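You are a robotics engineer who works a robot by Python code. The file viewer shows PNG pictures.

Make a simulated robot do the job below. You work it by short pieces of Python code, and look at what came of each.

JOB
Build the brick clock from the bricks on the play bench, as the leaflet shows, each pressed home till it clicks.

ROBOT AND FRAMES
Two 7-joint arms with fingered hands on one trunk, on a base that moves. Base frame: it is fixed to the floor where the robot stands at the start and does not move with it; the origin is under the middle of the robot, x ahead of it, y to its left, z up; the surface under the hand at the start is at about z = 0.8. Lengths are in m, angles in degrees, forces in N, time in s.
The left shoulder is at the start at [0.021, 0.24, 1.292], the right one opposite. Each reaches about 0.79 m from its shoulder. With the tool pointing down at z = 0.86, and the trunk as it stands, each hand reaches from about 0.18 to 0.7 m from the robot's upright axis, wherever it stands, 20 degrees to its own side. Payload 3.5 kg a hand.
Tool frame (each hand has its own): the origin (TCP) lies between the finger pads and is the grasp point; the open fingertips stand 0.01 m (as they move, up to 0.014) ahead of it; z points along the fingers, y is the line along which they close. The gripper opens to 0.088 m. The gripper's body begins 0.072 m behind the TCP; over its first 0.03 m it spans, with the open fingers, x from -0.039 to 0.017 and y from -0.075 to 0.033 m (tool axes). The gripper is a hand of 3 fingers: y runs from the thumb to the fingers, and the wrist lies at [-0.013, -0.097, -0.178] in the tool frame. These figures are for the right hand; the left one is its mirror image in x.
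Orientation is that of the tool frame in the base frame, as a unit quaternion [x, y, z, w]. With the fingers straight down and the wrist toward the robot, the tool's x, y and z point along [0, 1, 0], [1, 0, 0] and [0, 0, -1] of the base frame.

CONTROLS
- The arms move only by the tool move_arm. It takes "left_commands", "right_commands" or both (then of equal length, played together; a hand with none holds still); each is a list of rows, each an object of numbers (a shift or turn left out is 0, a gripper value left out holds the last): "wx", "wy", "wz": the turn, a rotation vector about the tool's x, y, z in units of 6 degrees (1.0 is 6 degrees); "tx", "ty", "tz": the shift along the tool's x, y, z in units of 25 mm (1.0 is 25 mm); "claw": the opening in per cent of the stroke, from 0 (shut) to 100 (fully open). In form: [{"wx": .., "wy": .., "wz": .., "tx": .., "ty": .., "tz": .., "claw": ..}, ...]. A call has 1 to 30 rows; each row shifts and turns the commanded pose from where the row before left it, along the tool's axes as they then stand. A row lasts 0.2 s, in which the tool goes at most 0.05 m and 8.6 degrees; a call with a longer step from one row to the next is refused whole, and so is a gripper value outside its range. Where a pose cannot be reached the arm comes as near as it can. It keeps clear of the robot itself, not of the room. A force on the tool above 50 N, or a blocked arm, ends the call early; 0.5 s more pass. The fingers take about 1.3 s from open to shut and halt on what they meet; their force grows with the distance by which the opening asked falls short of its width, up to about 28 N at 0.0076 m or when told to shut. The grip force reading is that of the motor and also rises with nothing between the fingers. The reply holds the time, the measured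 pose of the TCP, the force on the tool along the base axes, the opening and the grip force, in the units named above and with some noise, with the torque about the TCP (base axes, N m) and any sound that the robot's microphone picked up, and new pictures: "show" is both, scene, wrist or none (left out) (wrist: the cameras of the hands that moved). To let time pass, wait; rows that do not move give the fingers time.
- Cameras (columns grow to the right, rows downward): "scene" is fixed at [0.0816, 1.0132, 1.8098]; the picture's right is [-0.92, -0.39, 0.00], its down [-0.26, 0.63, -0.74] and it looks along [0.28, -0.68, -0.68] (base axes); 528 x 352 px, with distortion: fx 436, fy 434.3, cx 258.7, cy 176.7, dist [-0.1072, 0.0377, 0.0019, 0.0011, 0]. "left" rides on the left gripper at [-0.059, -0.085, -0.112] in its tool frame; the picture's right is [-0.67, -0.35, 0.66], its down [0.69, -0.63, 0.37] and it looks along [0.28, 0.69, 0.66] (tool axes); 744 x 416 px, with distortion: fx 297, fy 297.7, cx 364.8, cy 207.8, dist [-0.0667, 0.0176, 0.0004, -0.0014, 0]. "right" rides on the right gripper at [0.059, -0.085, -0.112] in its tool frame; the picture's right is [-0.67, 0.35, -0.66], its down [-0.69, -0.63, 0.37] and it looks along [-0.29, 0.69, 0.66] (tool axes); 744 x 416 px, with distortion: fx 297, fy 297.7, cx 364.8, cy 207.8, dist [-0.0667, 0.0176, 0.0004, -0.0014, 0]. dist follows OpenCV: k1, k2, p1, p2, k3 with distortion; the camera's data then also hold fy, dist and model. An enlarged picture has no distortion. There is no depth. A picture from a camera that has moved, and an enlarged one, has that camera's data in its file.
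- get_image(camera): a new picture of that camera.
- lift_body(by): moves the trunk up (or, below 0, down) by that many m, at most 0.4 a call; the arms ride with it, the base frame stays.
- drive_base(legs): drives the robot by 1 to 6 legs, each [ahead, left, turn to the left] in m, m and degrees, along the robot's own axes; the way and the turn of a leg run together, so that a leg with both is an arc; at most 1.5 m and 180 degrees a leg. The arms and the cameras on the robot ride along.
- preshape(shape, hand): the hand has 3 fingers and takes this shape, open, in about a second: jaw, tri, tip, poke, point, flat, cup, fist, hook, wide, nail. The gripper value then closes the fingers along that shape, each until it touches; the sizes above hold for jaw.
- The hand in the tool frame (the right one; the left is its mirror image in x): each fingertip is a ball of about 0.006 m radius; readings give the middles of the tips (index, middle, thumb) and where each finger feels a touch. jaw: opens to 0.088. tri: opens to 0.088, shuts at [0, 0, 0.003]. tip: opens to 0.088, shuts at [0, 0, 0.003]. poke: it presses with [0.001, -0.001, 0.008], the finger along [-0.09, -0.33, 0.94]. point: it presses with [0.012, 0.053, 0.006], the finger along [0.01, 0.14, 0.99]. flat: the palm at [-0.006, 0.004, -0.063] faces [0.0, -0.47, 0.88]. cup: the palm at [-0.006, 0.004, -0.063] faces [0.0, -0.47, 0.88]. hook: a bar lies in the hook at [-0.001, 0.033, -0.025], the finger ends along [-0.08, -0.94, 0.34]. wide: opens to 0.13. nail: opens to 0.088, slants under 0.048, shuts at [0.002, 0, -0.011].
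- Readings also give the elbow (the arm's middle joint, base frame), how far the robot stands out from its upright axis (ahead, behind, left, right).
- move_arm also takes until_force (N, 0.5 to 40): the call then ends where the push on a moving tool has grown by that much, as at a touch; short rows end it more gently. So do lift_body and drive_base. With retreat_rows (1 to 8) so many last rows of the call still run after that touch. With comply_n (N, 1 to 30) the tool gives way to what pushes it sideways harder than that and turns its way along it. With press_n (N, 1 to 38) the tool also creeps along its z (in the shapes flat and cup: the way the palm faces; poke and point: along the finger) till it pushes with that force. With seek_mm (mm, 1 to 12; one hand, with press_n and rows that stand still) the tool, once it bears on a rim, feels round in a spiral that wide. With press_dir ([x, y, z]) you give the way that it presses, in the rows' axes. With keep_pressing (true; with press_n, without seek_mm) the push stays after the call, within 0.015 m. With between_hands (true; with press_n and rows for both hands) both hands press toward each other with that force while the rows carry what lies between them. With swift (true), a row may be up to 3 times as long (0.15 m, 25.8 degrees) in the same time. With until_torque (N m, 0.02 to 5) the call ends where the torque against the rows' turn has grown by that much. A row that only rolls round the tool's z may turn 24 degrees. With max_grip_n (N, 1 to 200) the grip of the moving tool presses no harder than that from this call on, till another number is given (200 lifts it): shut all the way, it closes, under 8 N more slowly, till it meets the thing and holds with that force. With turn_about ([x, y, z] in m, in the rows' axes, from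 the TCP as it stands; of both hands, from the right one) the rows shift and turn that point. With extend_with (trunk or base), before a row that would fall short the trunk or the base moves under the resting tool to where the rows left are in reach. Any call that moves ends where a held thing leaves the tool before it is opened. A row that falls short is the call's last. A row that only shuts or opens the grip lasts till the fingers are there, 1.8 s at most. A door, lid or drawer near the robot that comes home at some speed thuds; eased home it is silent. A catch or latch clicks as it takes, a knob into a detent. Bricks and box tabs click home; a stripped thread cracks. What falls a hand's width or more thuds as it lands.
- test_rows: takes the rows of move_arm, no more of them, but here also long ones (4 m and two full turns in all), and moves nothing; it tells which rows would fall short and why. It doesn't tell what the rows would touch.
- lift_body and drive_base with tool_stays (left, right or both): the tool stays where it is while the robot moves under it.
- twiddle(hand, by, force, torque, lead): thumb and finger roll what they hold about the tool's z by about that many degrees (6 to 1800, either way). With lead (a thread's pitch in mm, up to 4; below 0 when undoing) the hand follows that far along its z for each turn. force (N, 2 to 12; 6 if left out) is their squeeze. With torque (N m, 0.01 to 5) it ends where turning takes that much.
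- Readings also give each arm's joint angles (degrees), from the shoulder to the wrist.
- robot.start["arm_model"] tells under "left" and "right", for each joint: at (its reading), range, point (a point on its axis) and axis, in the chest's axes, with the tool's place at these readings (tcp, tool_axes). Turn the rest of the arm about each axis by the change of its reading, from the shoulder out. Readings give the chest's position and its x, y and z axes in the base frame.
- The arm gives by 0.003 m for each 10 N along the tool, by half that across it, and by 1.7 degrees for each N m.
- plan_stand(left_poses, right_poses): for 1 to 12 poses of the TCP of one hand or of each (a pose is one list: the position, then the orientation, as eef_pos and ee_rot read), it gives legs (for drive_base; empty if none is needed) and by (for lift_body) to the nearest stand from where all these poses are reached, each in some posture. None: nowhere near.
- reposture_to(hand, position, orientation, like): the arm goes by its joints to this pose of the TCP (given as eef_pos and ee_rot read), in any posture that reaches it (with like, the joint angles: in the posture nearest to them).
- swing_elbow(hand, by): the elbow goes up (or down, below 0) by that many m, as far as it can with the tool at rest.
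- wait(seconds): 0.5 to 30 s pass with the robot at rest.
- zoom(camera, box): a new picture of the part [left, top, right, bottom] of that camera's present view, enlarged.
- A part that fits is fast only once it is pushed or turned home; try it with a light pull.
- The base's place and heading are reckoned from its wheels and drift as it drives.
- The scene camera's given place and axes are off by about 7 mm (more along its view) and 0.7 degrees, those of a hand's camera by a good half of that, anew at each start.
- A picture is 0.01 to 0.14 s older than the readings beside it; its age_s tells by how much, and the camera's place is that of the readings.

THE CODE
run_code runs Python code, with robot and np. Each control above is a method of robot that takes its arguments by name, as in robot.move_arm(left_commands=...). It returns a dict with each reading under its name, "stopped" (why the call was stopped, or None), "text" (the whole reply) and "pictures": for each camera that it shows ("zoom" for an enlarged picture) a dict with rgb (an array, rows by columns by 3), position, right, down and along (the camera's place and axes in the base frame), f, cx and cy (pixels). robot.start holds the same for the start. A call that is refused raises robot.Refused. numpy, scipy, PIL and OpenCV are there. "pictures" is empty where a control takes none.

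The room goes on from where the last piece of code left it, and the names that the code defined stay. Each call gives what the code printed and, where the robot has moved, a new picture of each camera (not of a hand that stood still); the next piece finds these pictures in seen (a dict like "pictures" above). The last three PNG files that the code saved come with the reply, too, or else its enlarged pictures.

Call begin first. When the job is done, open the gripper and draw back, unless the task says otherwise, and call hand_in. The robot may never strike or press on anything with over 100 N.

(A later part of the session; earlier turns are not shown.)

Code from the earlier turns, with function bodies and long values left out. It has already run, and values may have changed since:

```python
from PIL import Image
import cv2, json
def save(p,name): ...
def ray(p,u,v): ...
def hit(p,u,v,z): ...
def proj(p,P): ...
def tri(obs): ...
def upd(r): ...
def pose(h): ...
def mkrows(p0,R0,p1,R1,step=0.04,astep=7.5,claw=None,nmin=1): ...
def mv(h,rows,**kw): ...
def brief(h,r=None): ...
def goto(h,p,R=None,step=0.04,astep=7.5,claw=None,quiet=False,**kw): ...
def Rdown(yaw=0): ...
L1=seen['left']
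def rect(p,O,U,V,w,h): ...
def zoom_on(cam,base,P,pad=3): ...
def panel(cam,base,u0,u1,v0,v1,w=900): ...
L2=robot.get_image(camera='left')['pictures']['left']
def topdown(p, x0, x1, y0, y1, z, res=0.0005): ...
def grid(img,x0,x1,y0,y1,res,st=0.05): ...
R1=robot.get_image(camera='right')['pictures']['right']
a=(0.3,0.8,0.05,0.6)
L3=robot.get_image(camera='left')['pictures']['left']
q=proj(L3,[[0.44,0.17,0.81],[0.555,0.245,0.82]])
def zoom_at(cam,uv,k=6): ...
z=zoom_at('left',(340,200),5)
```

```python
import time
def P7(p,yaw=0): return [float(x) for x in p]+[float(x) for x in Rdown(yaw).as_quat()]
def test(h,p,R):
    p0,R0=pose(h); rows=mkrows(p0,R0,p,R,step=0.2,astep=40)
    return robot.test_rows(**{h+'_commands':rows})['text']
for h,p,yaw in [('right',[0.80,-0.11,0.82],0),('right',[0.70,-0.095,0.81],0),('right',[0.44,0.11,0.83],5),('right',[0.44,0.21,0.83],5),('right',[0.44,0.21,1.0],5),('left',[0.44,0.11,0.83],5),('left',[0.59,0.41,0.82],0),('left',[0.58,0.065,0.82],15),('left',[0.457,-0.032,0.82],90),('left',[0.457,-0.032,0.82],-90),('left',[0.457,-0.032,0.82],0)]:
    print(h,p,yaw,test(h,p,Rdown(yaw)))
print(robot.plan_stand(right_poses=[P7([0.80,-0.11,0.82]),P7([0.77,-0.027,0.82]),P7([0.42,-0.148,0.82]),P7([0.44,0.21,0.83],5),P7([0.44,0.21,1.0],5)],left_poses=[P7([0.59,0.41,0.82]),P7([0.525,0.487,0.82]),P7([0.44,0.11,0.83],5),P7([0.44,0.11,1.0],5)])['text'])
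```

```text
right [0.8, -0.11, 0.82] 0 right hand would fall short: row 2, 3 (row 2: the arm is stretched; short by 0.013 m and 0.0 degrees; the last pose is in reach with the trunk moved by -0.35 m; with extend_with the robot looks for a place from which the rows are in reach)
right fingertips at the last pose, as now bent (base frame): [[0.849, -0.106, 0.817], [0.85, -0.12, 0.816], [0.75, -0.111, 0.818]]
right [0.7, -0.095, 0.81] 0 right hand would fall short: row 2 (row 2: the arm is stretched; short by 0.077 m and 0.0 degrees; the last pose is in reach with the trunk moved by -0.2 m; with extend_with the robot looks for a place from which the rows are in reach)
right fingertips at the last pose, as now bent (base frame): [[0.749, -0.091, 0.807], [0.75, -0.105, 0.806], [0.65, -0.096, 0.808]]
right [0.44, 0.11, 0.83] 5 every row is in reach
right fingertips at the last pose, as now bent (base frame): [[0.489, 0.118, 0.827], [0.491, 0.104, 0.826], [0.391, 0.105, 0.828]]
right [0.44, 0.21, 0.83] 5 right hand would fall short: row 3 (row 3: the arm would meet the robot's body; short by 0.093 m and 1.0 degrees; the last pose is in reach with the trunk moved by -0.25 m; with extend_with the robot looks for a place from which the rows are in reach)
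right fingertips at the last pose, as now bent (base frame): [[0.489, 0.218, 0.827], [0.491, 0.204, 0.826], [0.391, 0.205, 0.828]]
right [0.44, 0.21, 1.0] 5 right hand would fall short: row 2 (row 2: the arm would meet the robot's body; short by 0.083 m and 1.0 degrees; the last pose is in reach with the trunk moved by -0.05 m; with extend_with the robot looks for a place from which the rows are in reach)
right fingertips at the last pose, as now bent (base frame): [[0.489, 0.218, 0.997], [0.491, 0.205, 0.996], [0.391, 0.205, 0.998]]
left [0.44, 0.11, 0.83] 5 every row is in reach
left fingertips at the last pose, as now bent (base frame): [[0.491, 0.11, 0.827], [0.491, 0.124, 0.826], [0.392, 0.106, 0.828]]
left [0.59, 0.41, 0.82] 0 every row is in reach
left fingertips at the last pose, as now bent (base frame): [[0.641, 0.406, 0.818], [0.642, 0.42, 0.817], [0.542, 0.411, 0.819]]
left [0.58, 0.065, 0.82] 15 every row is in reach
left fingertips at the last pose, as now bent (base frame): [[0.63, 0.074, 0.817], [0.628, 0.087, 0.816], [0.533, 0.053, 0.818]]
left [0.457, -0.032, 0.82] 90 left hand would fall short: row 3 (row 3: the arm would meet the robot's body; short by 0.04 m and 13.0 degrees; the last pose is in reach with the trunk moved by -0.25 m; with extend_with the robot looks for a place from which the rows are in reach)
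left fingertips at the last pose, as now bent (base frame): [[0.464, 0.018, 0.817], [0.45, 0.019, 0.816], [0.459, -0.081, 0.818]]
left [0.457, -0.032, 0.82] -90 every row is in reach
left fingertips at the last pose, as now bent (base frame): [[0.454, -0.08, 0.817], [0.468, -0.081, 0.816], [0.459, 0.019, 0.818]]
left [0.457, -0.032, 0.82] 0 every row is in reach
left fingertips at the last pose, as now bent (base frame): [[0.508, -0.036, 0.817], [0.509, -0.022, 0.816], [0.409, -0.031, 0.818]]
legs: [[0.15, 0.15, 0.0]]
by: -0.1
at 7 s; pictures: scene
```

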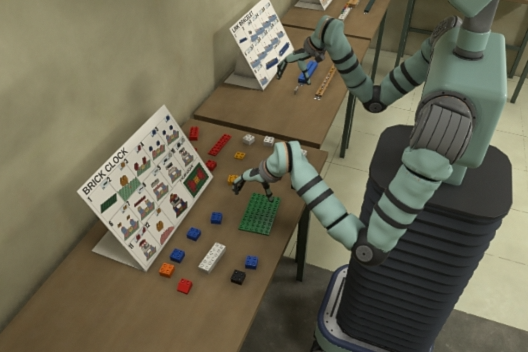

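```python
goto('left',[0.42,0.26,1.02],Rdown(0))
r=upd(robot.drive_base(legs=[[0,0.15,0]])); print(r['text'])
z=robot.zoom(camera='scene',box=[260,110,528,352])['pictures']['zoom']; save(z,'a.png')
```

```text
left pos [0.4223, 0.261, 1.0189] rot [0.707, 0.707, 0.0, 0.001] F [-0.9, 0.9, 0.9] open 0.0878 grip 0.0 stopped None t 7.5
clock: 9.4
left_eef_pos: [0.4206, 0.4124, 1.018]
left_ee_rot: [0.706, 0.708, -0.001, 0.001]
left_wrist_force: [0.8, 0.2, 0.1]
left_ft_torque: [-0.02, -0.01, -0.04]
left_opening: 0.0878
left_finger_force: 0.1
left_shape: jaw
left_fingertips: [[-0.0042, 0.0491, 0.0019], [0.009, 0.0499, 0.0035], [0.0001, -0.0502, 0.0012]]
left_joint angles: [12.4, 22.5, -1.9, 126.3, 58.6, -120.6, 58.7]
left_elbow: [0.1074, 0.5013, 1.0242]
right_eef_pos: [0.4683, -0.0078, 1.1033]
right_ee_rot: [0.707, 0.707, -0.002, 0.001]
right_wrist_force: [-0.9, 0.5, -0.2]
right_ft_torque: [-0.03, -0.01, 0.04]
right_opening: 0.0875
right_finger_force: 0.1
right_shape: jaw
right_fingertips: [[0.0044, 0.0489, 0.0021], [-0.0095, 0.05, 0.0032], [0.0, -0.0504, 0.0015]]
right_joint angles: [33.6, 2.7, -3.7, 119.0, 59.8, -149.3, 73.7]
right_elbow: [0.2112, -0.0827, 1.0528]
trunk travel left (down, up): [-0.366, 0.088]
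robot x, y, heading: [-0.0011, 0.15, -0.1]
stands out: [0.532, 0.23, 0.418, 0.297]
chest position: [-0.0211, 0.154, 1.2912]
chest axes: [[0.9997, 0.001, -0.0239], [-0.0011, 1.0, -0.0027], [0.0239, 0.0028, 0.9997]]
at 9 s; pictures: scene, right, left, a.png
```

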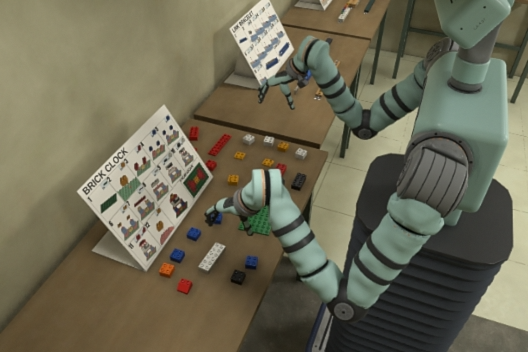

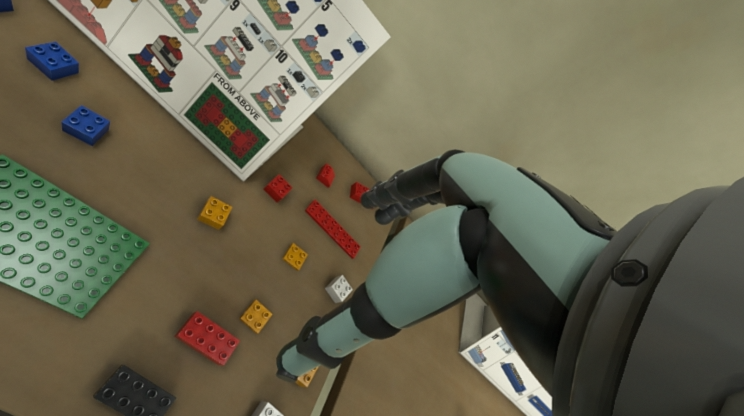

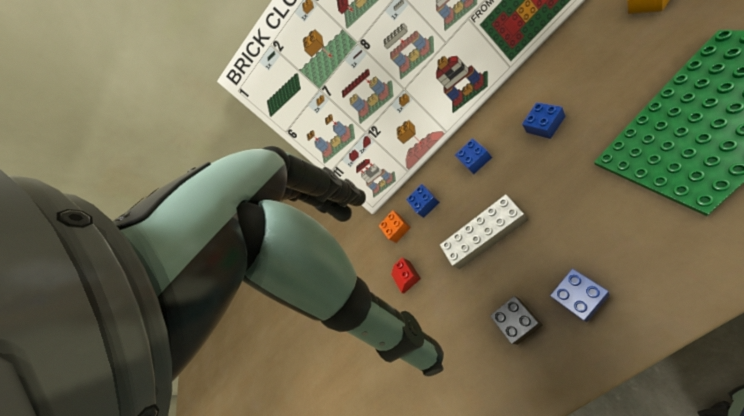

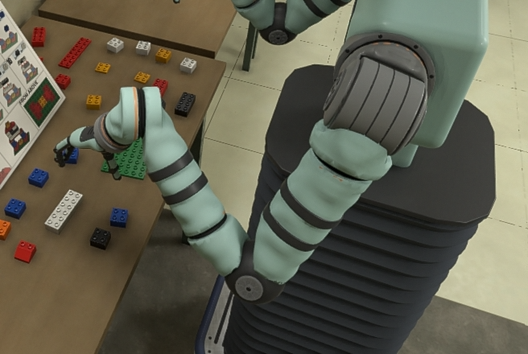

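```python
lib = r'''
import numpy as np, cv2
from scipy.spatial.transform import Rotation as Rot
from scipy.ndimage import map_coordinates, gaussian_filter
from scipy.optimize import least_squares
from PIL import Image
G=dict(pitch=0.016,gap=0.0002,ro=0.0047,ri=0.0030,sh=0.0045,H=0.0192,Hp=0.0064)
def brick(nx,ny,H,slope=False,g=None):
    """frame: origin bottom centre. slope: studs on +y half only, falls toward -y"""
    g=g or G; p=g['pitch']; a=(nx*p-g['gap'])/2; b=(ny*p-g['gap'])/2
    studs=[((i-(nx-1)/2)*p,(j-(ny-1)/2)*p) for i in range(nx) for j in range(ny)]
    if slope:
        studs=[s for s in studs if s[1]>0]; hl=g.get('hl',0.0045)
        prof=[(-b,0),(b,0),(b,H),(g.get('ys',0.0),H),(-b,hl)]
    else: prof=[(-b,0),(b,0),(b,H),(-b,H)]
    n=len(prof); E=[]; planes=[]
    fn=[]
    for i in range(n):
        y0,z0=prof[i];y1,z1=prof[(i+1)%n]; v=np.array([0,z1-z0,-(y1-y0)]);v=v/np.linalg.norm(v);fn.append(v); planes.append((v,v@np.array([0,y0,z0])))
    planes+= [(np.array([1.,0,0]),a),(np.array([-1.,0,0]),a)]
    for i in range(n):
        y0,z0=prof[i];y1,z1=prof[(i+1)%n]
        E.append(((-a,y0,z0),(a,y0,z0),fn[i],fn[i-1]))
        for s in(-1,1): E.append(((s*a,y0,z0),(s*a,y1,z1),fn[i],np.array([s,0,0.])))
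    P=[];T=[];N1=[];N2=[];K=[]
    for A,B,n1,n2 in E:
        A=np.array(A,float);B=np.array(B,float);L=np.linalg.norm(B-A);m=max(2,int(L/0.0012))
        for t in np.linspace(0.0008/L,1-0.0008/L,m):
            P.append(A+t*(B-A));T.append((B-A)/L);N1.append(n1);N2.append(n2);K.append(0 if max(A[2],B[2])>1e-6 else 3)
    up=np.array([0,0,1.])
    for sx,sy in studs:
        for r,k,m in((g['ro'],1,16),(g['ri'],2,12)):
            for t in np.arange(m)*2*np.pi/m:
                P.append([sx+r*np.cos(t),sy+r*np.sin(t),H+g['sh']]);T.append([-np.sin(t),np.cos(t),0]);N1.append(up);N2.append(up);K.append(k)
        for t in np.arange(16)*2*np.pi/16:
            r=g['ro'];nn=np.array([np.cos(t),np.sin(t),0])
            P.append([sx+r*np.cos(t),sy+r*np.sin(t),H]);T.append([-np.sin(t),np.cos(t),0]);N1.append(nn);N2.append(nn);K.append(4)
    return dict(P=np.array(P),T=np.array(T),N1=np.array(N1),N2=np.array(N2),K=np.array(K),studs=np.array(studs),H=H,planes=planes,a=a,b=b,nx=nx,ny=ny,g=g)
def occluded(m,Pl,cl,solid=True):
    """points Pl and camera cl in m's frame -> hidden by m"""
    D=cl-Pl; L=np.linalg.norm(D,axis=1); D=D/L[:,None]; occ=np.zeros(len(Pl),bool); g=m['g']
    if solid:
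        t0=np.full(len(Pl),1e-4);t1=L.copy()
        for v,d in m['planes']:
            den=D@v; num=d-0.0002-Pl@v
            with np.errstate(all='ignore'): t=num/den
            t1=np.where(den>0,np.minimum(t1,t),t1); t0=np.where(den<0,np.maximum(t0,t),t0)
        occ|=t1>t0
    with np.errstate(all='ignore'):
        ta=np.maximum((m['H']-Pl[:,2])/D[:,2],0); tb=(m['H']+g['sh']-0.0002-Pl[:,2])/D[:,2]
    ok=tb>ta
    for s in m['studs']:
        rel=Pl[:,:2]-s; dd=(D[:,:2]**2).sum(1)+1e-12
        t=np.clip(-(rel*D[:,:2]).sum(1)/dd,ta,np.maximum(ta,tb))
        occ|=ok&(np.linalg.norm(rel+t[:,None]*D[:,:2],axis=1)<g['ro']-0.0002)
    return occ
def visible(m,t,R,cam,others=()):
    cl=R.inv().apply(np.array(cam['position'])-t); D=cl-m['P']; D/=np.linalg.norm(D,axis=1)[:,None]
    v=((D*m['N1']).sum(1)>0.03)|((D*m['N2']).sum(1)>0.03)
    v&=~occluded(m,m['P'],cl,solid=False)
    W=R.apply(m['P'])+t
    for mo,to,Ro in others:
        v&=~occluded(mo,Ro.inv().apply(W-to),Ro.inv().apply(np.array(cam['position'])-to))
    return v
def proj(p,P):
    P=np.atleast_2d(np.array(P,float))-np.array(p['position'])
    R=np.array([p['right'],p['down'],p['along']]); Q=P@R.T
    x=Q[:,0]/Q[:,2]; y=Q[:,1]/Q[:,2]
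    if p.get('dist') is not None:
        k1,k2,p1,p2,k3=p['dist']; r2=x*x+y*y; s=1+k1*r2+k2*r2**2+k3*r2**3
        x,y=x*s+2*p1*x*y+p2*(r2+2*x*x), y*s+p1*(r2+2*y*y)+2*p2*x*y
    return np.stack([p['f']*x+p['cx'],p.get('fy',p['f'])*y+p['cy']],1)
def grads(cam,sig):
    c=cam.setdefault('_g',{}); k=round(sig,2)
    if k not in c:
        im=np.sqrt(cam['rgb'].astype(np.float32)+4)*16
        im=cv2.GaussianBlur(im,(0,0),k)
        c[k]=(cv2.Sobel(im,cv2.CV_32F,1,0,ksize=1)/2,cv2.Sobel(im,cv2.CV_32F,0,1,ksize=1)/2)
    return c[k]
def samp(im,q):
    sh=q.shape[:-1]; q=q.reshape(-1,2).astype(np.float32); n=len(q); w=1000; pad=(-n)%w
    q=np.concatenate([q,np.zeros((pad,2),np.float32)]).reshape(-1,w,2)
    o=cv2.remap(im,q[...,0],q[...,1],cv2.INTER_LINEAR,borderValue=0)
    o=o.reshape(-1,im.shape[2]) if im.ndim==3 else o.reshape(-1,1)
    return o[:n].reshape(*sh,-1)
def gmag(cam,q,n,sig):
    gx,gy=grads(cam,sig)
    a=samp(gx,q);b=samp(gy,q)
    gn=np.linalg.norm(a*n[...,0:1]+b*n[...,1:2],axis=-1); gt=np.linalg.norm(-a*n[...,1:2]+b*n[...,0:1],axis=-1)
    return np.maximum(gn-0.7*gt,0)
def pn(cam,W,T):
    q=proj(cam,W); d=proj(cam,W+T*1e-4)-q; d/=np.linalg.norm(d,axis=1)[:,None]+1e-12
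    return q,np.stack([-d[:,1],d[:,0]],1)
def inside(cam,q,mg=3):
    H,W=cam['rgb'].shape[:2]; ok=(q[:,0]>mg)&(q[:,0]<W-1-mg)&(q[:,1]>mg)&(q[:,1]<H-1-mg)
    if cam.get('mask') is not None:
        qi=np.clip(np.round(q).astype(int),0,[W-1,H-1]); ok&=~cam['mask'][qi[:,1],qi[:,0]]
    return ok
def ppm(cam,t):
    return cam['f']/((t-np.array(cam['position']))@np.array(cam['along']))/1000
KW=np.array([1.0,0.5,0.5,0.7,0.4])
def match(m,t,R,cam,Lmm,others=()):
    v=visible(m,t,R,cam,others); W=R.apply(m['P'])+t; q,n=pn(cam,W,R.apply(m['T'])); v&=inside(cam,q)
    idx=np.where(v)[0]
    if len(idx)==0: return idx,np.zeros((0,2)),np.zeros((0,2)),np.zeros(0)
    q=q[idx];n=n[idx]; s=ppm(cam,t); L=max(Lmm*s,2.0); sig=max(0.8,min(0.12*s,2.0))
    off=np.linspace(-L,L,2*int(np.ceil(L*2))+1)
    g=gmag(cam,q[:,None]+off[None,:,None]*n[:,None],np.repeat(n[:,None],len(off),1),sig)
    pk=np.zeros_like(g,bool); pk[:,1:-1]=(g[:,1:-1]>=g[:,:-2])&(g[:,1:-1]>g[:,2:])
    sc=np.where(pk,g*np.exp(-0.5*(off/(0.7*L))**2),0); j=np.clip(sc.argmax(1),1,len(off)-2); i=np.arange(len(j))
    a,b,c=g[i,j-1],g[i,j],g[i,j+1]; d=np.clip(0.5*(a-c)/(a-2*b+c-1e-9),-1,1)
    o=off[j]+d*(off[1]-off[0]); w=np.clip((b-0.5)/2.5,0,1)*(sc.max(1)>0)*KW[m['K'][idx]]
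    k=w>0
    return idx[k],(q+o[:,None]*n)[k],n[k],w[k]
def apply(t,R,x,dof):
    d=np.zeros(6); d[list(dof)]=x
    return t+d[:3]*1e-3, Rot.from_rotvec(np.radians(d[3:]))*R
def fit(m,t,R,cams,dof=(0,1,5),Ls=(1.5,1.0,0.7,0.5,0.4),others=(),prior=None):
    t=np.array(t,float); t00,R00=t.copy(),R
    for L in Ls:
        M=[match(m,t,R,c,L,others) for c in cams]; sc=[ppm(c,t) for c in cams]
        def res(x):
            t1,R1=apply(t,R,x,dof)
            out=[((proj(c,R1.apply(m['P'][i])+t1)-q)*n).sum(1)/s*np.sqrt(w) for c,(i,q,n,w),s in zip(cams,M,sc) if len(i)]
            if prior is not None: out.append(np.r_[(t1-t00)*1e3,np.degrees((R1*R00.inv()).as_rotvec())]*prior)
            return np.concatenate(out)
        s=least_squares(res,np.zeros(len(dof)),loss='cauchy',f_scale=L/4,diff_step=None,x_scale=1.0,jac=lambda x:np.stack([(res(x+e*1e-2)-res(x-e*1e-2))/2e-2 for e in np.eye(len(dof))],1))
        t,R=apply(t,R,s.x,dof)
    r=s.fun
    return t,R,dict(n=len(r),med=round(float(np.median(np.abs(r))),3),score=round(score(m,t,R,cams,0.15,others),2))
def score(m,t,R,cams,smm,others=(),vis=None):
    tot=0;cnt=0
    for k,c in enumerate(cams):
        v=visible(m,t,R,c,others) if vis is None else vis[k]
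        q,n=pn(c,R.apply(m['P'][v])+t,R.apply(m['T'][v])); ok=inside(c,q)
        if not ok.any(): continue
        sig=c.setdefault('_s',{}).setdefault(smm,max(0.8,smm*ppm(c,t)))
        g=gmag(c,q[ok],n[ok],sig)*sig; w=KW[m['K'][v]][ok]
        tot+=(np.sqrt(np.minimum(g,12))*w).sum();cnt+=w.sum()
    return float(tot/max(cnt,1))
def search(m,t,R,cams,rng=5,yaw=8,others=(),st=1.0,zs=(0,)):
    t=np.array(t,float); best=[]; 
    for a in np.arange(-yaw,yaw+.1,2.0 if max(m['nx'],m['ny'])<=4 else 1.0):
        R1=Rot.from_euler('z',a,degrees=True)*R
        gx=np.arange(-rng,rng+.01,st)*1e-3; D=np.array([(x,y,z*1e-3) for x in gx for y in gx for z in zs]); tot=np.zeros(len(D));cnt=np.zeros(len(D))
        for c in cams:
            v=np.where(visible(m,t,R1,c,others))[0]
            if len(v)>500: v=v[np.linspace(0,len(v)-1,500).astype(int)]
            W=R1.apply(m['P'][v])+t; _,n=pn(c,W,R1.apply(m['T'][v])); q=proj(c,(W[None]+D[:,None]).reshape(-1,3)); ok=inside(c,q).reshape(len(D),-1)
            sig=max(0.8,0.35*ppm(c,t)); g=gmag(c,q.reshape(len(D),-1,2),np.broadcast_to(n,(len(D),)+n.shape),sig)*sig
            w=KW[m['K'][v]][None]*ok; tot+=(np.sqrt(np.minimum(g,12))*w).sum(1);cnt+=w.sum(1)
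        s=tot/np.maximum(cnt,1); j=s.argmax(); best.append((s[j],a,D[j]))
    s,a,d=max(best,key=lambda b:b[0])
    return t+d,Rot.from_euler('z',a,degrees=True)*R
def draw(cam,items,k=1,others=()):
    im=cv2.resize(cam['rgb'],None,fx=k,fy=k,interpolation=cv2.INTER_CUBIC) if k!=1 else cam['rgb'].copy()
    for j,(m,t,R) in enumerate(items):
        oth=[o for i,o in enumerate(items) if i!=j]+list(others)
        v=visible(m,t,R,cam,oth); q=proj(cam,R.apply(m['P'][v])+t); q=q[inside(cam,q,0)]
        for u in ((q+0.5)*k-0.5): cv2.circle(im,(int(round(u[0])),int(round(u[1]))),1,[(255,0,255),(0,255,255)][j%2],-1) if k>1 else im.__setitem__((int(round(u[1])),int(round(u[0]))),[(255,0,255),(0,255,255)][j%2])
    return im
def Rz(a): return Rot.from_euler('z',a,degrees=True)
def yawof(R): 
    x=R.apply([1,0,0]); return float(np.degrees(np.arctan2(x[1],x[0])))
'''
open('blib.py','w').write(lib); exec(lib)
def zoom_pts(cam,base,P,pad=6):
    q=proj(base,P); u0,v0=q.min(0)-pad; u1,v1=q.max(0)+pad
    H,W=base['rgb'].shape[:2]; w=max(u1-u0,(v1-v0)*W/H,W/6.0); w=min(w,W); h=w*H/W
    u=np.clip((u0+u1)/2,w/2,W-w/2); v=np.clip((v0+v1)/2,h/2,H-h/2)
    return robot.zoom(camera=cam,box=[float(u-w/2),float(v-h/2),float(u+w/2),float(v+h/2)])['pictures']['zoom']
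def corners(m,t,R):
    return R.apply(np.array([[x*m['a'],y*m['b'],z] for x in(-1,1) for y in(-1,1) for z in(0,m['H']+0.005)]))+t
PL=brick(6,10,0.0064)
views={'left':[],'right':[]}
def calview(h,p,R):
    goto(h,p,R); upd(robot.wait(seconds=0.5))
    b=robot.get_image(camera=h)['pictures'][h]
    z=zoom_pts(h,b,corners(PL,np.array([0.44,0.17,0.80]),Rz(5)),8)
    views[h].append((b,z,pose(h)))
calview('left',[0.44,0.25,0.95],Rdown(0))
b,z,_=views['left'][0]
print([hit(b,*uv,0.81) for uv in []])
save(z,'a.png')
```

```text
left pos [0.44, 0.2489, 0.9511] rot [0.706, 0.708, 0.0, 0.0] F [0.6, -0.2, 0.4] open 0.0878 grip 0.0 stopped None t 11.5
[]
at 12 s; pictures: scene, right, left, a.png
```

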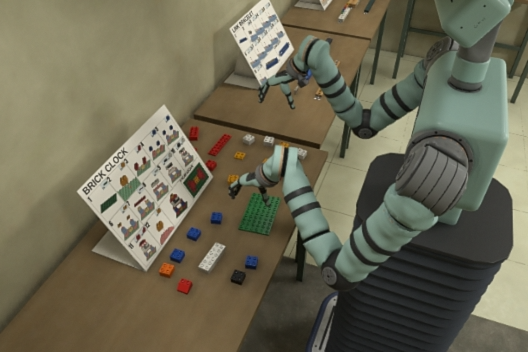

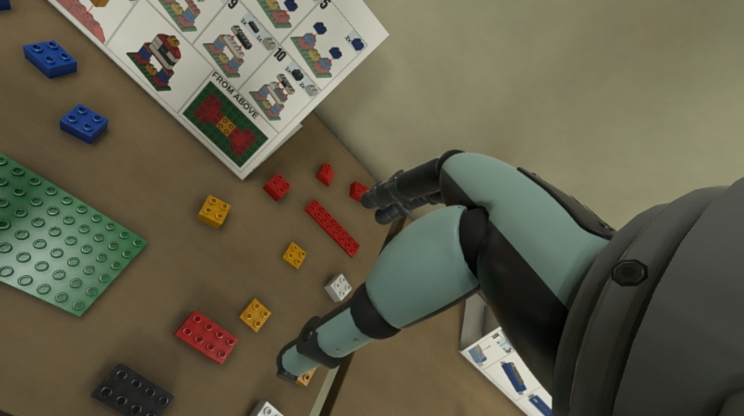

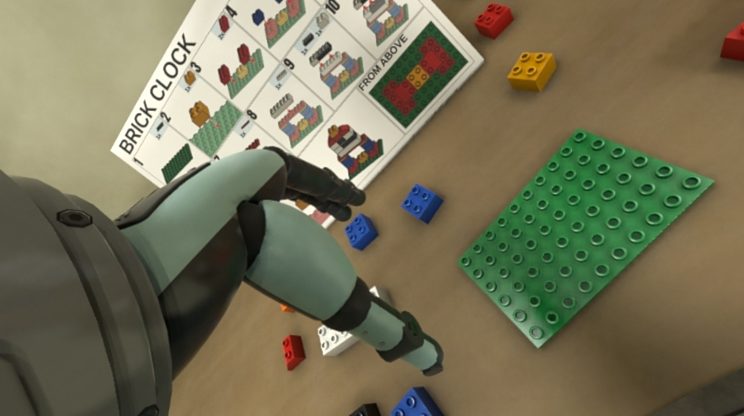

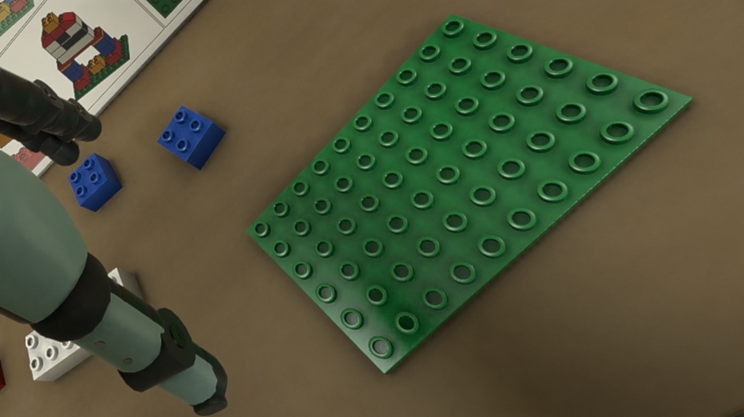

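```python
b,z,_=views['left'][0]
cs=[(452,14),(692,99),(386,374),(247,231)]
for zz in (0.80,0.805,0.81):
    C=np.array([hit(z,*c,zz) for c in cs]); print(zz,C.mean(0),[np.linalg.norm(C[i]-C[i-1]).round(4) for i in range(4)])
C=np.array([hit(z,*c,0.805) for c in cs]); d=(C[0]-C[1])+(C[3]-C[2]); yaw=np.degrees(np.arctan2(d[1],d[0]));print(yaw)
t0=C.mean(0)-[0,0,0.0064]
t,R,info=fit(PL,t0,Rz(yaw),[z],dof=range(6),Ls=(3,2,1.5,1,0.7,0.5,0.4));print(t,R.as_euler('xyz',degrees=True),info)
Image.fromarray(draw(z,[(PL,t,R)],2)).save('a.png')
tP,RP=t,R
def Rt(yaw,rx=0,ry=0): return Rot.from_euler('xy',[rx,ry],degrees=True)*Rdown(yaw)
for p,R in [([0.46,0.22,0.89],Rdown(0)),([0.42,0.24,1.03],Rdown(0)),([0.47,0.17,0.96],Rdown(-40)),([0.42,0.17,0.94],Rdown(-80)),([0.39,0.26,0.95],Rdown(30)),([0.40,0.22,0.92],Rt(0,0,-20)),([0.42,0.24,0.93],Rt(-10,-20,0)),([0.47,0.24,0.95],Rt(-20,0,15))]:
    calview('left',p,R)
goto('left',[0.42,0.42,1.0],Rdown(0))
M=np.concatenate([np.concatenate([cv2.resize(views['left'][i*3+j][1]['rgb'],(496,277)) for j in range(3)],1) for i in range(3)],0);Image.fromarray(M).save('b.png')
```

```text
0.8 [0.4481 0.1635 0.8   ] [np.float64(0.1597), np.float64(0.0953), np.float64(0.1594), np.float64(0.0956)]
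0.805 [0.4464 0.1641 0.805 ] [np.float64(0.1566), np.float64(0.0935), np.float64(0.1564), np.float64(0.0938)]
0.81 [0.4446 0.1646 0.81  ] [np.float64(0.1536), np.float64(0.0917), np.float64(0.1533), np.float64(0.092)]
7.109343966631453
[0.4483 0.1638 0.7951] [0.1975 0.1681 7.2508] {'n': 2524, 'med': 0.1, 'score': 3.01}
left pos [0.4596, 0.219, 0.8892] rot [0.707, 0.708, 0.0, -0.002] F [-0.9, -0.5, 0.7] open 0.0878 grip 0.1 stopped None t 12.9
left pos [0.4188, 0.2412, 1.03] rot [0.707, 0.708, 0.0, -0.001] F [0.5, 1.2, -0.2] open 0.0878 grip 0.0 stopped None t 14.8
left pos [0.4713, 0.1702, 0.9612] rot [0.905, 0.425, 0.001, 0.0] F [-0.7, 0.1, -0.6] open 0.0878 grip 0.1 stopped None t 17.0
left pos [0.418, 0.1701, 0.9417] rot [0.997, 0.083, 0.004, 0.001] F [-0.1, 0.3, 0.2] open 0.0878 grip 0.0 stopped None t 19.0
left pos [0.3889, 0.2588, 0.9487] rot [0.499, 0.867, -0.001, -0.003] F [0.5, 0.5, -0.2] open 0.0878 grip 0.1 stopped None t 23.0
left pos [0.3999, 0.2209, 0.921] rot [0.696, 0.697, 0.122, 0.121] F [-0.6, -0.9, 0.4] open 0.0878 grip 0.1 stopped None t 25.4
left pos [0.4198, 0.2386, 0.9297] rot [0.755, 0.631, -0.113, 0.135] F [0.0, 0.9, 0.2] open 0.0878 grip 0.0 stopped None t 27.8
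left pos [0.4693, 0.2406, 0.95] rot [0.812, 0.57, -0.106, -0.075] F [0.2, -0.5, -0.4] open 0.0878 grip 0.1 stopped None t 29.6
left pos [0.4206, 0.42, 1.001] rot [0.707, 0.707, -0.001, -0.002] F [0.3, 0.1, -1.0] open 0.0878 grip 0.1 stopped None t 31.6
at 32 s; pictures: scene, left, a.png, b.png
```

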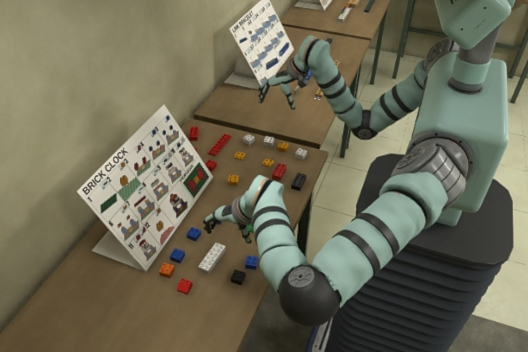

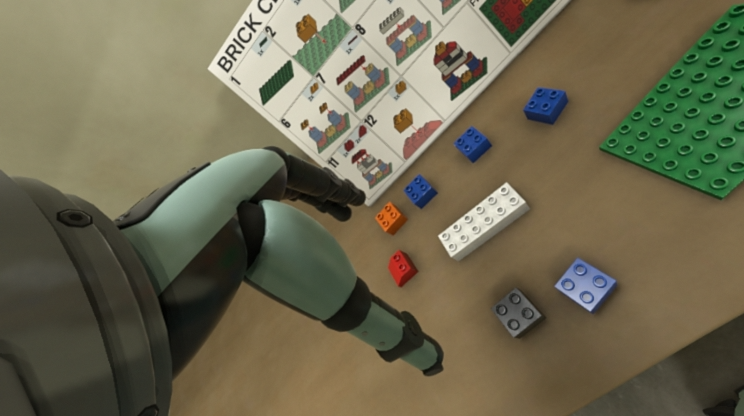

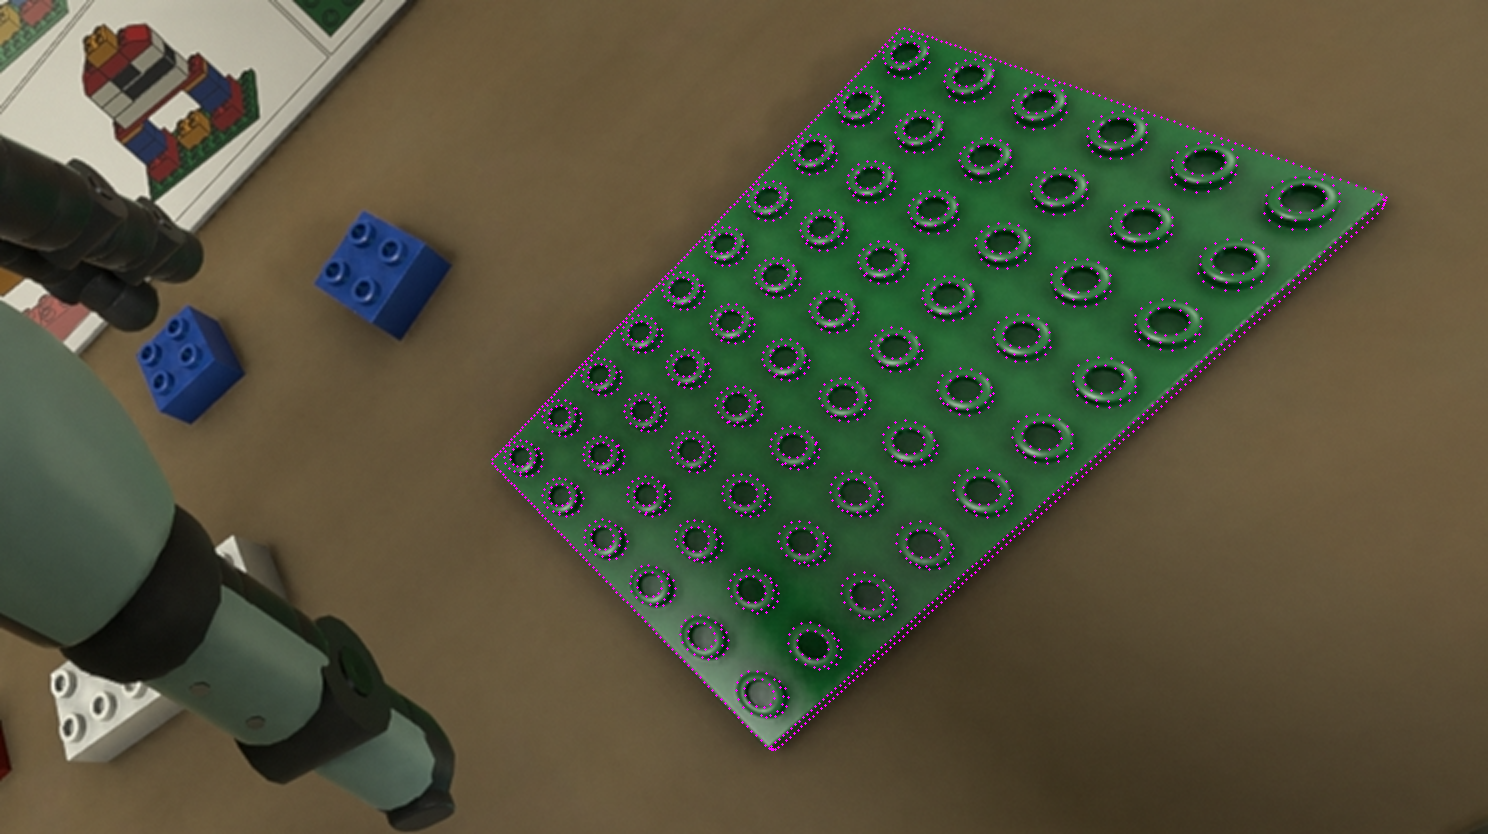

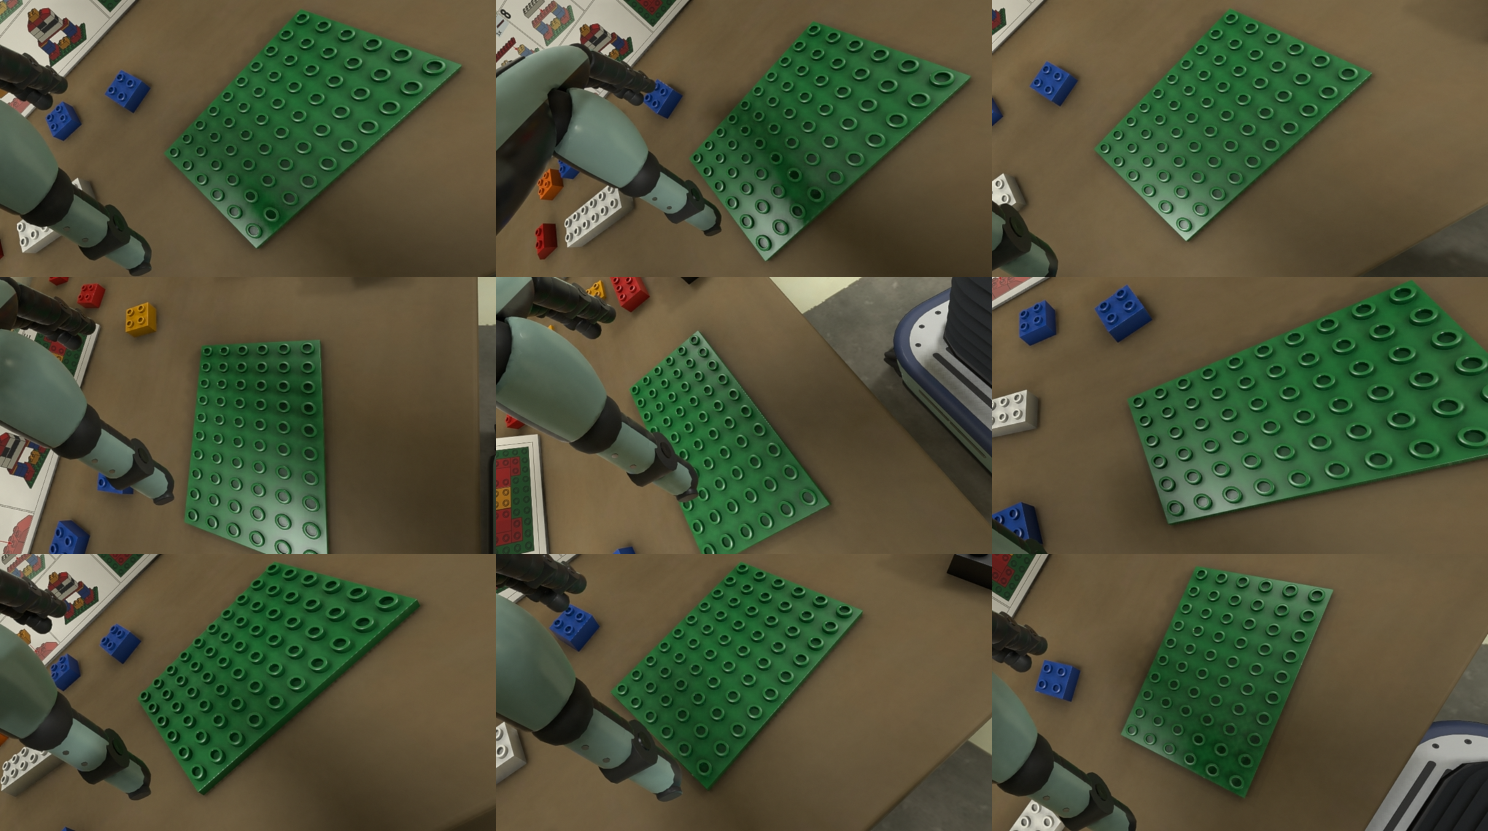

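```python
for p,R in [([0.44,0.085,0.95],Rdown(0)),([0.46,0.11,0.89],Rdown(0)),([0.42,0.09,1.03],Rdown(0)),([0.47,0.15,0.96],Rdown(40)),([0.42,0.15,0.94],Rdown(70)),([0.39,0.07,0.95],Rdown(-25)),([0.40,0.11,0.92],Rt(0,0,-20)),([0.42,0.09,0.93],Rt(10,20,0)),([0.47,0.09,0.95],Rt(20,0,15))]:
    calview('right',p,R)
goto('right',[0.44,-0.05,1.0],Rdown(0))
M=np.concatenate([np.concatenate([cv2.resize(views['right'][i*3+j][1]['rgb'],(496,277)) for j in range(3)],1) for i in range(3)],0);Image.fromarray(M).save('b.png')
pf={}
for h in views:
    pf[h]=[]
    for b,z,ps in views[h]:
        t,R=search(PL,tP,Rz(7.2),[z],rng=6,yaw=1)
        t,R,info=fit(PL,t,R,[z],dof=range(6),Ls=(2,1.5,1,0.7,0.5,0.4,0.4)); pf[h].append((t,R)); print(h,t,R.as_euler('xyz',degrees=True),info)
```

```text
right pos [0.4393, 0.0843, 0.9492] rot [0.707, 0.708, -0.001, 0.0] F [-0.6, -0.3, 0.7] open 0.0876 grip 0.1 stopped None t 33.7
right pos [0.4616, 0.1109, 0.8917] rot [0.707, 0.708, -0.002, 0.0] F [-0.3, 0.4, -0.5] open 0.0876 grip 0.1 stopped None t 35.0
right pos [0.4185, 0.0901, 1.0289] rot [0.708, 0.707, 0.002, 0.0] F [0.3, 0.0, -0.6] open 0.0876 grip 0.0 stopped None t 36.8
right pos [0.4702, 0.1484, 0.9622] rot [0.425, 0.905, -0.001, 0.002] F [0.3, -0.9, -0.2] open 0.0876 grip 0.0 stopped None t 38.9
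right pos [0.4199, 0.1505, 0.9391] rot [0.171, 0.985, 0.002, -0.002] F [-0.5, 0.1, 0.2] open 0.0876 grip 0.0 stopped None t 40.8
right pos [0.3898, 0.0688, 0.95] rot [0.842, 0.54, 0.0, 0.0] F [0.1, -0.4, -0.2] open 0.0876 grip 0.0 stopped None t 44.5
right pos [0.4009, 0.1105, 0.9193] rot [0.696, 0.697, 0.122, 0.125] F [-0.4, 0.0, 0.1] open 0.0876 grip 0.1 stopped None t 46.4
right pos [0.4197, 0.0891, 0.931] rot [0.631, 0.756, 0.134, -0.112] F [-0.4, 0.1, -0.7] open 0.0876 grip 0.1 stopped None t 48.2
right pos [0.4709, 0.0918, 0.95] rot [0.569, 0.812, -0.075, -0.108] F [-0.6, 0.4, -0.9] open 0.0876 grip 0.1 stopped None t 50.0
right pos [0.4388, -0.0505, 0.9991] rot [0.709, 0.706, 0.001, 0.003] F [0.9, -0.7, -0.2] open 0.0876 grip 0.0 stopped None t 51.8
left [0.4483 0.1638 0.7951] [0.1966 0.1697 7.25  ] {'n': 2525, 'med': 0.1, 'score': 3.01}
left [0.4493 0.1627 0.7957] [0.2372 0.0765 7.2208] {'n': 2516, 'med': 0.107, 'score': 3.01}
left [0.4498 0.1626 0.7947] [0.2798 0.0181 7.2307] {'n': 2606, 'med': 0.099, 'score': 3.03}
left [0.4478 0.1629 0.7944] [0.2661 0.0403 7.1652] {'n': 2476, 'med': 0.112, 'score': 2.99}
left [0.4463 0.162  0.7953] [-0.234  -0.1216  7.3405] {'n': 2524, 'med': 0.138, 'score': 2.88}
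left [0.4496 0.163  0.7945] [0.232  0.2057 7.3043] {'n': 2468, 'med': 0.092, 'score': 3.06}
left [0.451  0.1623 0.7974] [ 0.2265 -0.1393  7.4257] {'n': 2582, 'med': 0.13, 'score': 3.12}
left [0.4492 0.1605 0.7962] [-0.1047 -0.2089  7.2632] {'n': 2746, 'med': 0.107, 'score': 3.07}
left [0.4472 0.1628 0.7947] [0.1772 0.0085 7.2772] {'n': 2497, 'med': 0.106, 'score': 3.03}
right [0.4464 0.1676 0.7974] [0.4553 0.0687 7.0151] {'n': 2620, 'med': 0.096, 'score': 3.08}
right [0.4475 0.1667 0.7956] [ 0.4074 -0.1117  7.0212] {'n': 2557, 'med': 0.104, 'score': 3.07}
right [0.4474 0.1679 0.7964] [0.4724 0.0195 6.9984] {'n': 2647, 'med': 0.103, 'score': 3.09}
right [0.4456 0.1656 0.7962] [0.4334 0.5057 7.0763] {'n': 2492, 'med': 0.11, 'score': 2.97}
right [0.4448 0.1616 0.7954] [0.2133 0.5126 7.1043] {'n': 2470, 'med': 0.108, 'score': 2.83}
right [0.4495 0.1662 0.7968] [ 0.3836 -0.2388  7.0152] {'n': 2498, 'med': 0.085, 'score': 3.08}
right [0.4477 0.1666 0.7965] [ 0.5494 -0.1157  7.1785] {'n': 2598, 'med': 0.118, 'score': 3.16}
right [0.4459 0.1672 0.7974] [0.4861 0.2577 7.1179] {'n': 2613, 'med': 0.098, 'score': 2.97}
right [0.444  0.1672 0.7967] [0.4067 0.3334 6.9227] {'n': 2438, 'med': 0.118, 'score': 3.09}
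at 52 s; pictures: scene, right, b.png
```

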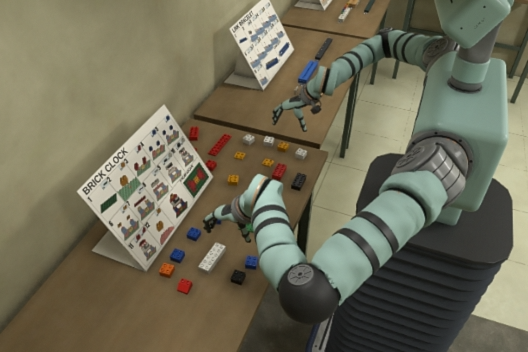

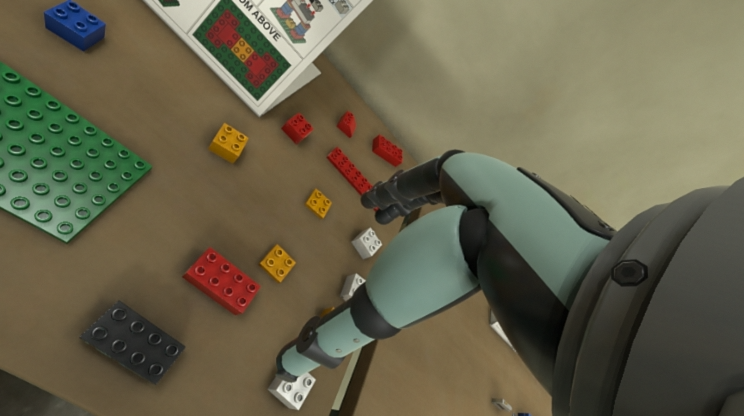

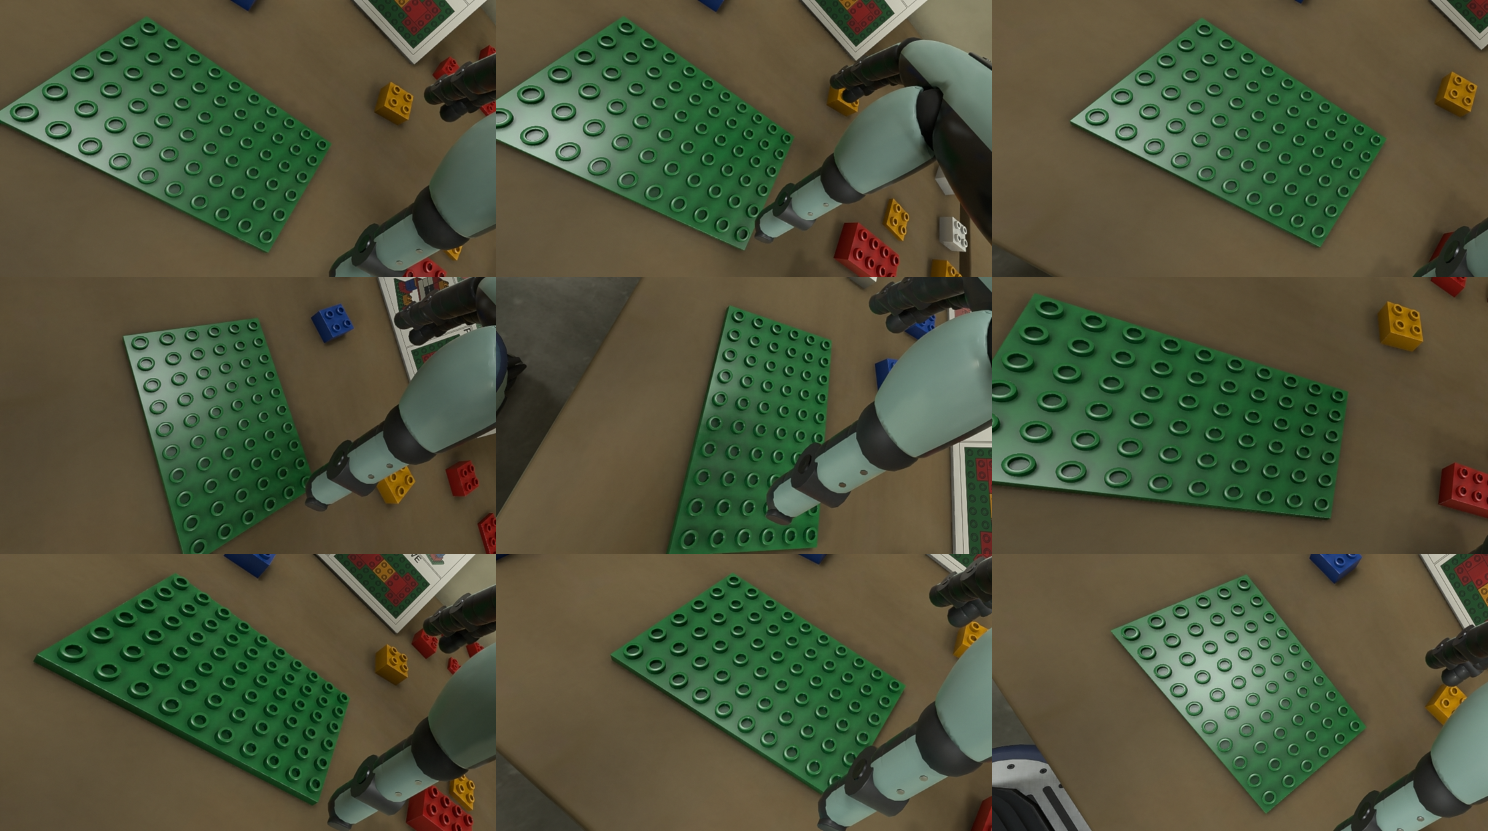

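```python
def fitdims(mk,obs,keys,g0,its=3,L=0.5):
    # obs: list of [cam,t,R]; mk(g)->model with same sampling
    g=dict(g0)
    for it in range(its):
        m=mk(g); A=np.zeros((len(keys),)*2);bb=np.zeros(len(keys))
        dP=[]
        for k in keys:
            g2=dict(g);g2[k]+=1e-7; m2=mk(g2); dP.append((m2['P']-m['P'])/1e-7*1e-3)
        for o in obs:
            c,t,R=o; t,R,info=fit(m,t,R,[c],dof=range(6),Ls=(L,L)); o[1],o[2]=t,R
            i,q,n,w=match(m,t,R,c,L*1.5); s=ppm(c,t)
            def res(x):
                t1,R1=apply(t,R,x[:6],range(6)); P=m['P'][i]+sum(x[6+j]*dP[j][i] for j in range(len(keys)))
                return ((proj(c,R1.apply(P)+t1)-q)*n).sum(1)/s
            N=6+len(keys); r=res(np.zeros(N)); J=np.stack([(res(e*1e-2)-res(-e*1e-2))/2e-2 for e in np.eye(N)],1)
            W=w/(1+(r/0.25)**2); H=J.T@(J*W[:,None]); gr=J.T@(W*r)
            Hi=np.linalg.inv(H[:6,:6]); A+=H[6:,6:]-H[6:,:6]@Hi@H[:6,6:]; bb+=gr[6:]-H[6:,:6]@Hi@gr[:6]
        d=-np.linalg.solve(A+1e-3*np.eye(len(keys)),bb)
        for k,x in zip(keys,d): g[k]+=x*1e-3
        print({k:round(g[k]*1e3,2) for k in keys})
    return g
obs=[[v[1],t,R] for h in views for v,(t,R) in zip(views[h],pf[h])]
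g=fitdims(lambda g:brick(6,10,g['Hp'],g=g),obs,['gap','ro','ri','sh','Hp'],G,its=6)
```

```text
{'gap': np.float64(0.4), 'ro': np.float64(4.63), 'ri': np.float64(2.96), 'sh': np.float64(4.31), 'Hp': np.float64(6.2)}
{'gap': np.float64(0.47), 'ro': np.float64(4.6), 'ri': np.float64(2.96), 'sh': np.float64(4.25), 'Hp': np.float64(6.04)}
{'gap': np.float64(0.5), 'ro': np.float64(4.58), 'ri': np.float64(2.95), 'sh': np.float64(4.23), 'Hp': np.float64(5.95)}
{'gap': np.float64(0.51), 'ro': np.float64(4.58), 'ri': np.float64(2.95), 'sh': np.float64(4.23), 'Hp': np.float64(5.91)}
{'gap': np.float64(0.51), 'ro': np.float64(4.57), 'ri': np.float64(2.95), 'sh': np.float64(4.23), 'Hp': np.float64(5.9)}
{'gap': np.float64(0.51), 'ro': np.float64(4.57), 'ri': np.float64(2.95), 'sh': np.float64(4.22), 'Hp': np.float64(5.89)}
at 52 s; pictures: none, as the robot has not moved
```

```python
G.update({k:float(v) for k,v in g.items()}); PL=brick(6,10,G['Hp'])
def camRT(c): return np.array(c['position']),Rot.from_matrix(np.array([c['right'],c['down'],c['along']]).T)
rel=[]
for k,(c,t,R) in enumerate(obs):
    t,R,info=fit(PL,t,R,[c],dof=range(6),Ls=(0.6,0.4)); p,Rc=camRT(c); rel.append((k//9,p,Rc,Rc.inv().apply(t-p),Rc.inv()*R))
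def resid(x,scale=None):
    out=[]; tp=x[12:15]*1e-3+[0.447,0.164,0.795]; Rp=Rz(7.2+x[15]); s=1+x[16]*1e-2 if scale is None else scale
    for h,p,Rc,tc,Rcp in rel:
        d=x[6*h:6*h+6]; p1=p+Rc.apply(d[:3]*1e-3); R1=Rc*Rot.from_rotvec(np.radians(d[3:]))
        out+=list((p1+R1.apply(tc*s)-tp)*1e3/0.7)+list(np.degrees((R1*Rcp*Rp.inv()).as_rotvec())/0.1)
    return np.r_[out,x[0:3]/3,x[6:9]/3,x[16]*1e-3]
for sc in (None,1.0):
    s=least_squares(lambda x:resid(x,sc),np.zeros(17)); print(s.x); print(np.sqrt(np.diag(np.linalg.inv(s.jac.T@s.jac)))); r=s.fun[:108].reshape(18,6)*[.7,.7,.7,.1,.1,.1]; print(r.std(0))
print(r.round(2))
CAL={'left':s.x[:6].copy(),'right':s.x[6:12].copy()}
def corr(c,h):
    p,Rc=camRT(c); d=CAL[h]; o={k:v for k,v in c.items()}
    M=(Rc*Rot.from_rotvec(np.radians(d[3:]))).as_matrix(); o.update(position=p+Rc.apply(d[:3]*1e-3),right=M[:,0],down=M[:,1],along=M[:,2]); return o
# nominal mounts
NOM={}
for h in views:
    ts=[];Rs=[]
    for b,z,(p,R) in views[h]:
        pc,Rc=camRT(b); ts.append(R.inv().apply(pc-p)); Rs.append((R.inv()*Rc).as_quat())
    NOM[h]=(np.mean(ts,0),Rot.from_quat(Rs).mean()); print(h,NOM[h][0],np.std(ts,0),NOM[h][1].as_matrix().T)
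```

```text
[-3.6881  0.5839 -2.8884 -0.0159  0.0717 -0.3036  3.3886 -0.6003 -0.65    0.1773  0.1697 -0.6217  0.8379 -0.1454  5.7499  0.2693 -0.1563]
[0.7172 0.5244 0.8093 0.0822 0.0591 0.086  0.7229 0.5302 0.8096 0.0827 0.0588 0.0858 0.3999 0.374  0.9237 0.1225 0.3482]
[0.6044 0.6618 0.5877 0.0714 0.1358 0.0565]
[-3.8347  0.5471 -3.1062 -0.016   0.0714 -0.3039  3.5415 -0.6315 -0.8658  0.1772  0.1699 -0.6216  0.9295 -0.1513  5.5893  0.2693  0.    ]
[   0.6385    0.518     0.6478    0.0822    0.059     0.086     0.6378    0.5257    0.6513    0.0827    0.0588    0.0858    0.3439    0.3739
    0.8516    0.1225 1000.    ]
[0.5983 0.6571 0.5942 0.0714 0.1358 0.0565]
[[-0.71  1.21  0.01  0.01  0.09 -0.02]
 [ 0.19  0.27  0.38 -0.01  0.02 -0.08]
 [ 0.7  -0.31 -0.16  0.12 -0.01 -0.04]
 [-0.36  0.64 -1.12  0.05  0.17 -0.14]
 [-0.93 -0.14 -0.06 -0.03  0.07  0.11]
 [ 0.2  -0.31 -0.55  0.02  0.01  0.01]
 [ 0.28 -0.27  1.56 -0.03 -0.24  0.07]
 [ 0.   -0.37  0.34 -0.13 -0.1   0.  ]
 [-0.19  0.56 -0.26  0.19  0.08  0.07]
 [-0.54  0.56  0.74 -0.04  0.05 -0.02]
 [ 0.85  0.03 -1.01 -0.07 -0.18 -0.02]
 [ 0.46  0.37  0.04  0.01 -0.02 -0.02]
 [ 0.91  0.08 -0.09 -0.03  0.2   0.01]
 [ 0.04 -1.64 -0.25 -0.02  0.01  0.08]
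 [ 0.87 -0.85 -0.04 -0.04 -0.09  0.01]
 [-0.39 -0.32  0.34 -0.   -0.17  0.02]
 [-0.28 -0.47  0.4  -0.1  -0.1  -0.01]
 [-1.11  0.95 -0.28 -0.03  0.31 -0.02]]
left [-0.0586 -0.085  -0.1114] [0.0007 0.0005 0.0006] [[-0.6703 -0.3488  0.655 ]
 [ 0.6852 -0.6299  0.3657]
 [ 0.285   0.6939  0.6612]]
right [ 0.0585 -0.0847 -0.1127] [0.0008 0.0008 0.0011] [[-0.6698  0.3488 -0.6555]
 [-0.6858 -0.6292  0.3659]
 [-0.2848  0.6946  0.6606]]
at 52 s; pictures: none, as the robot has not moved
```

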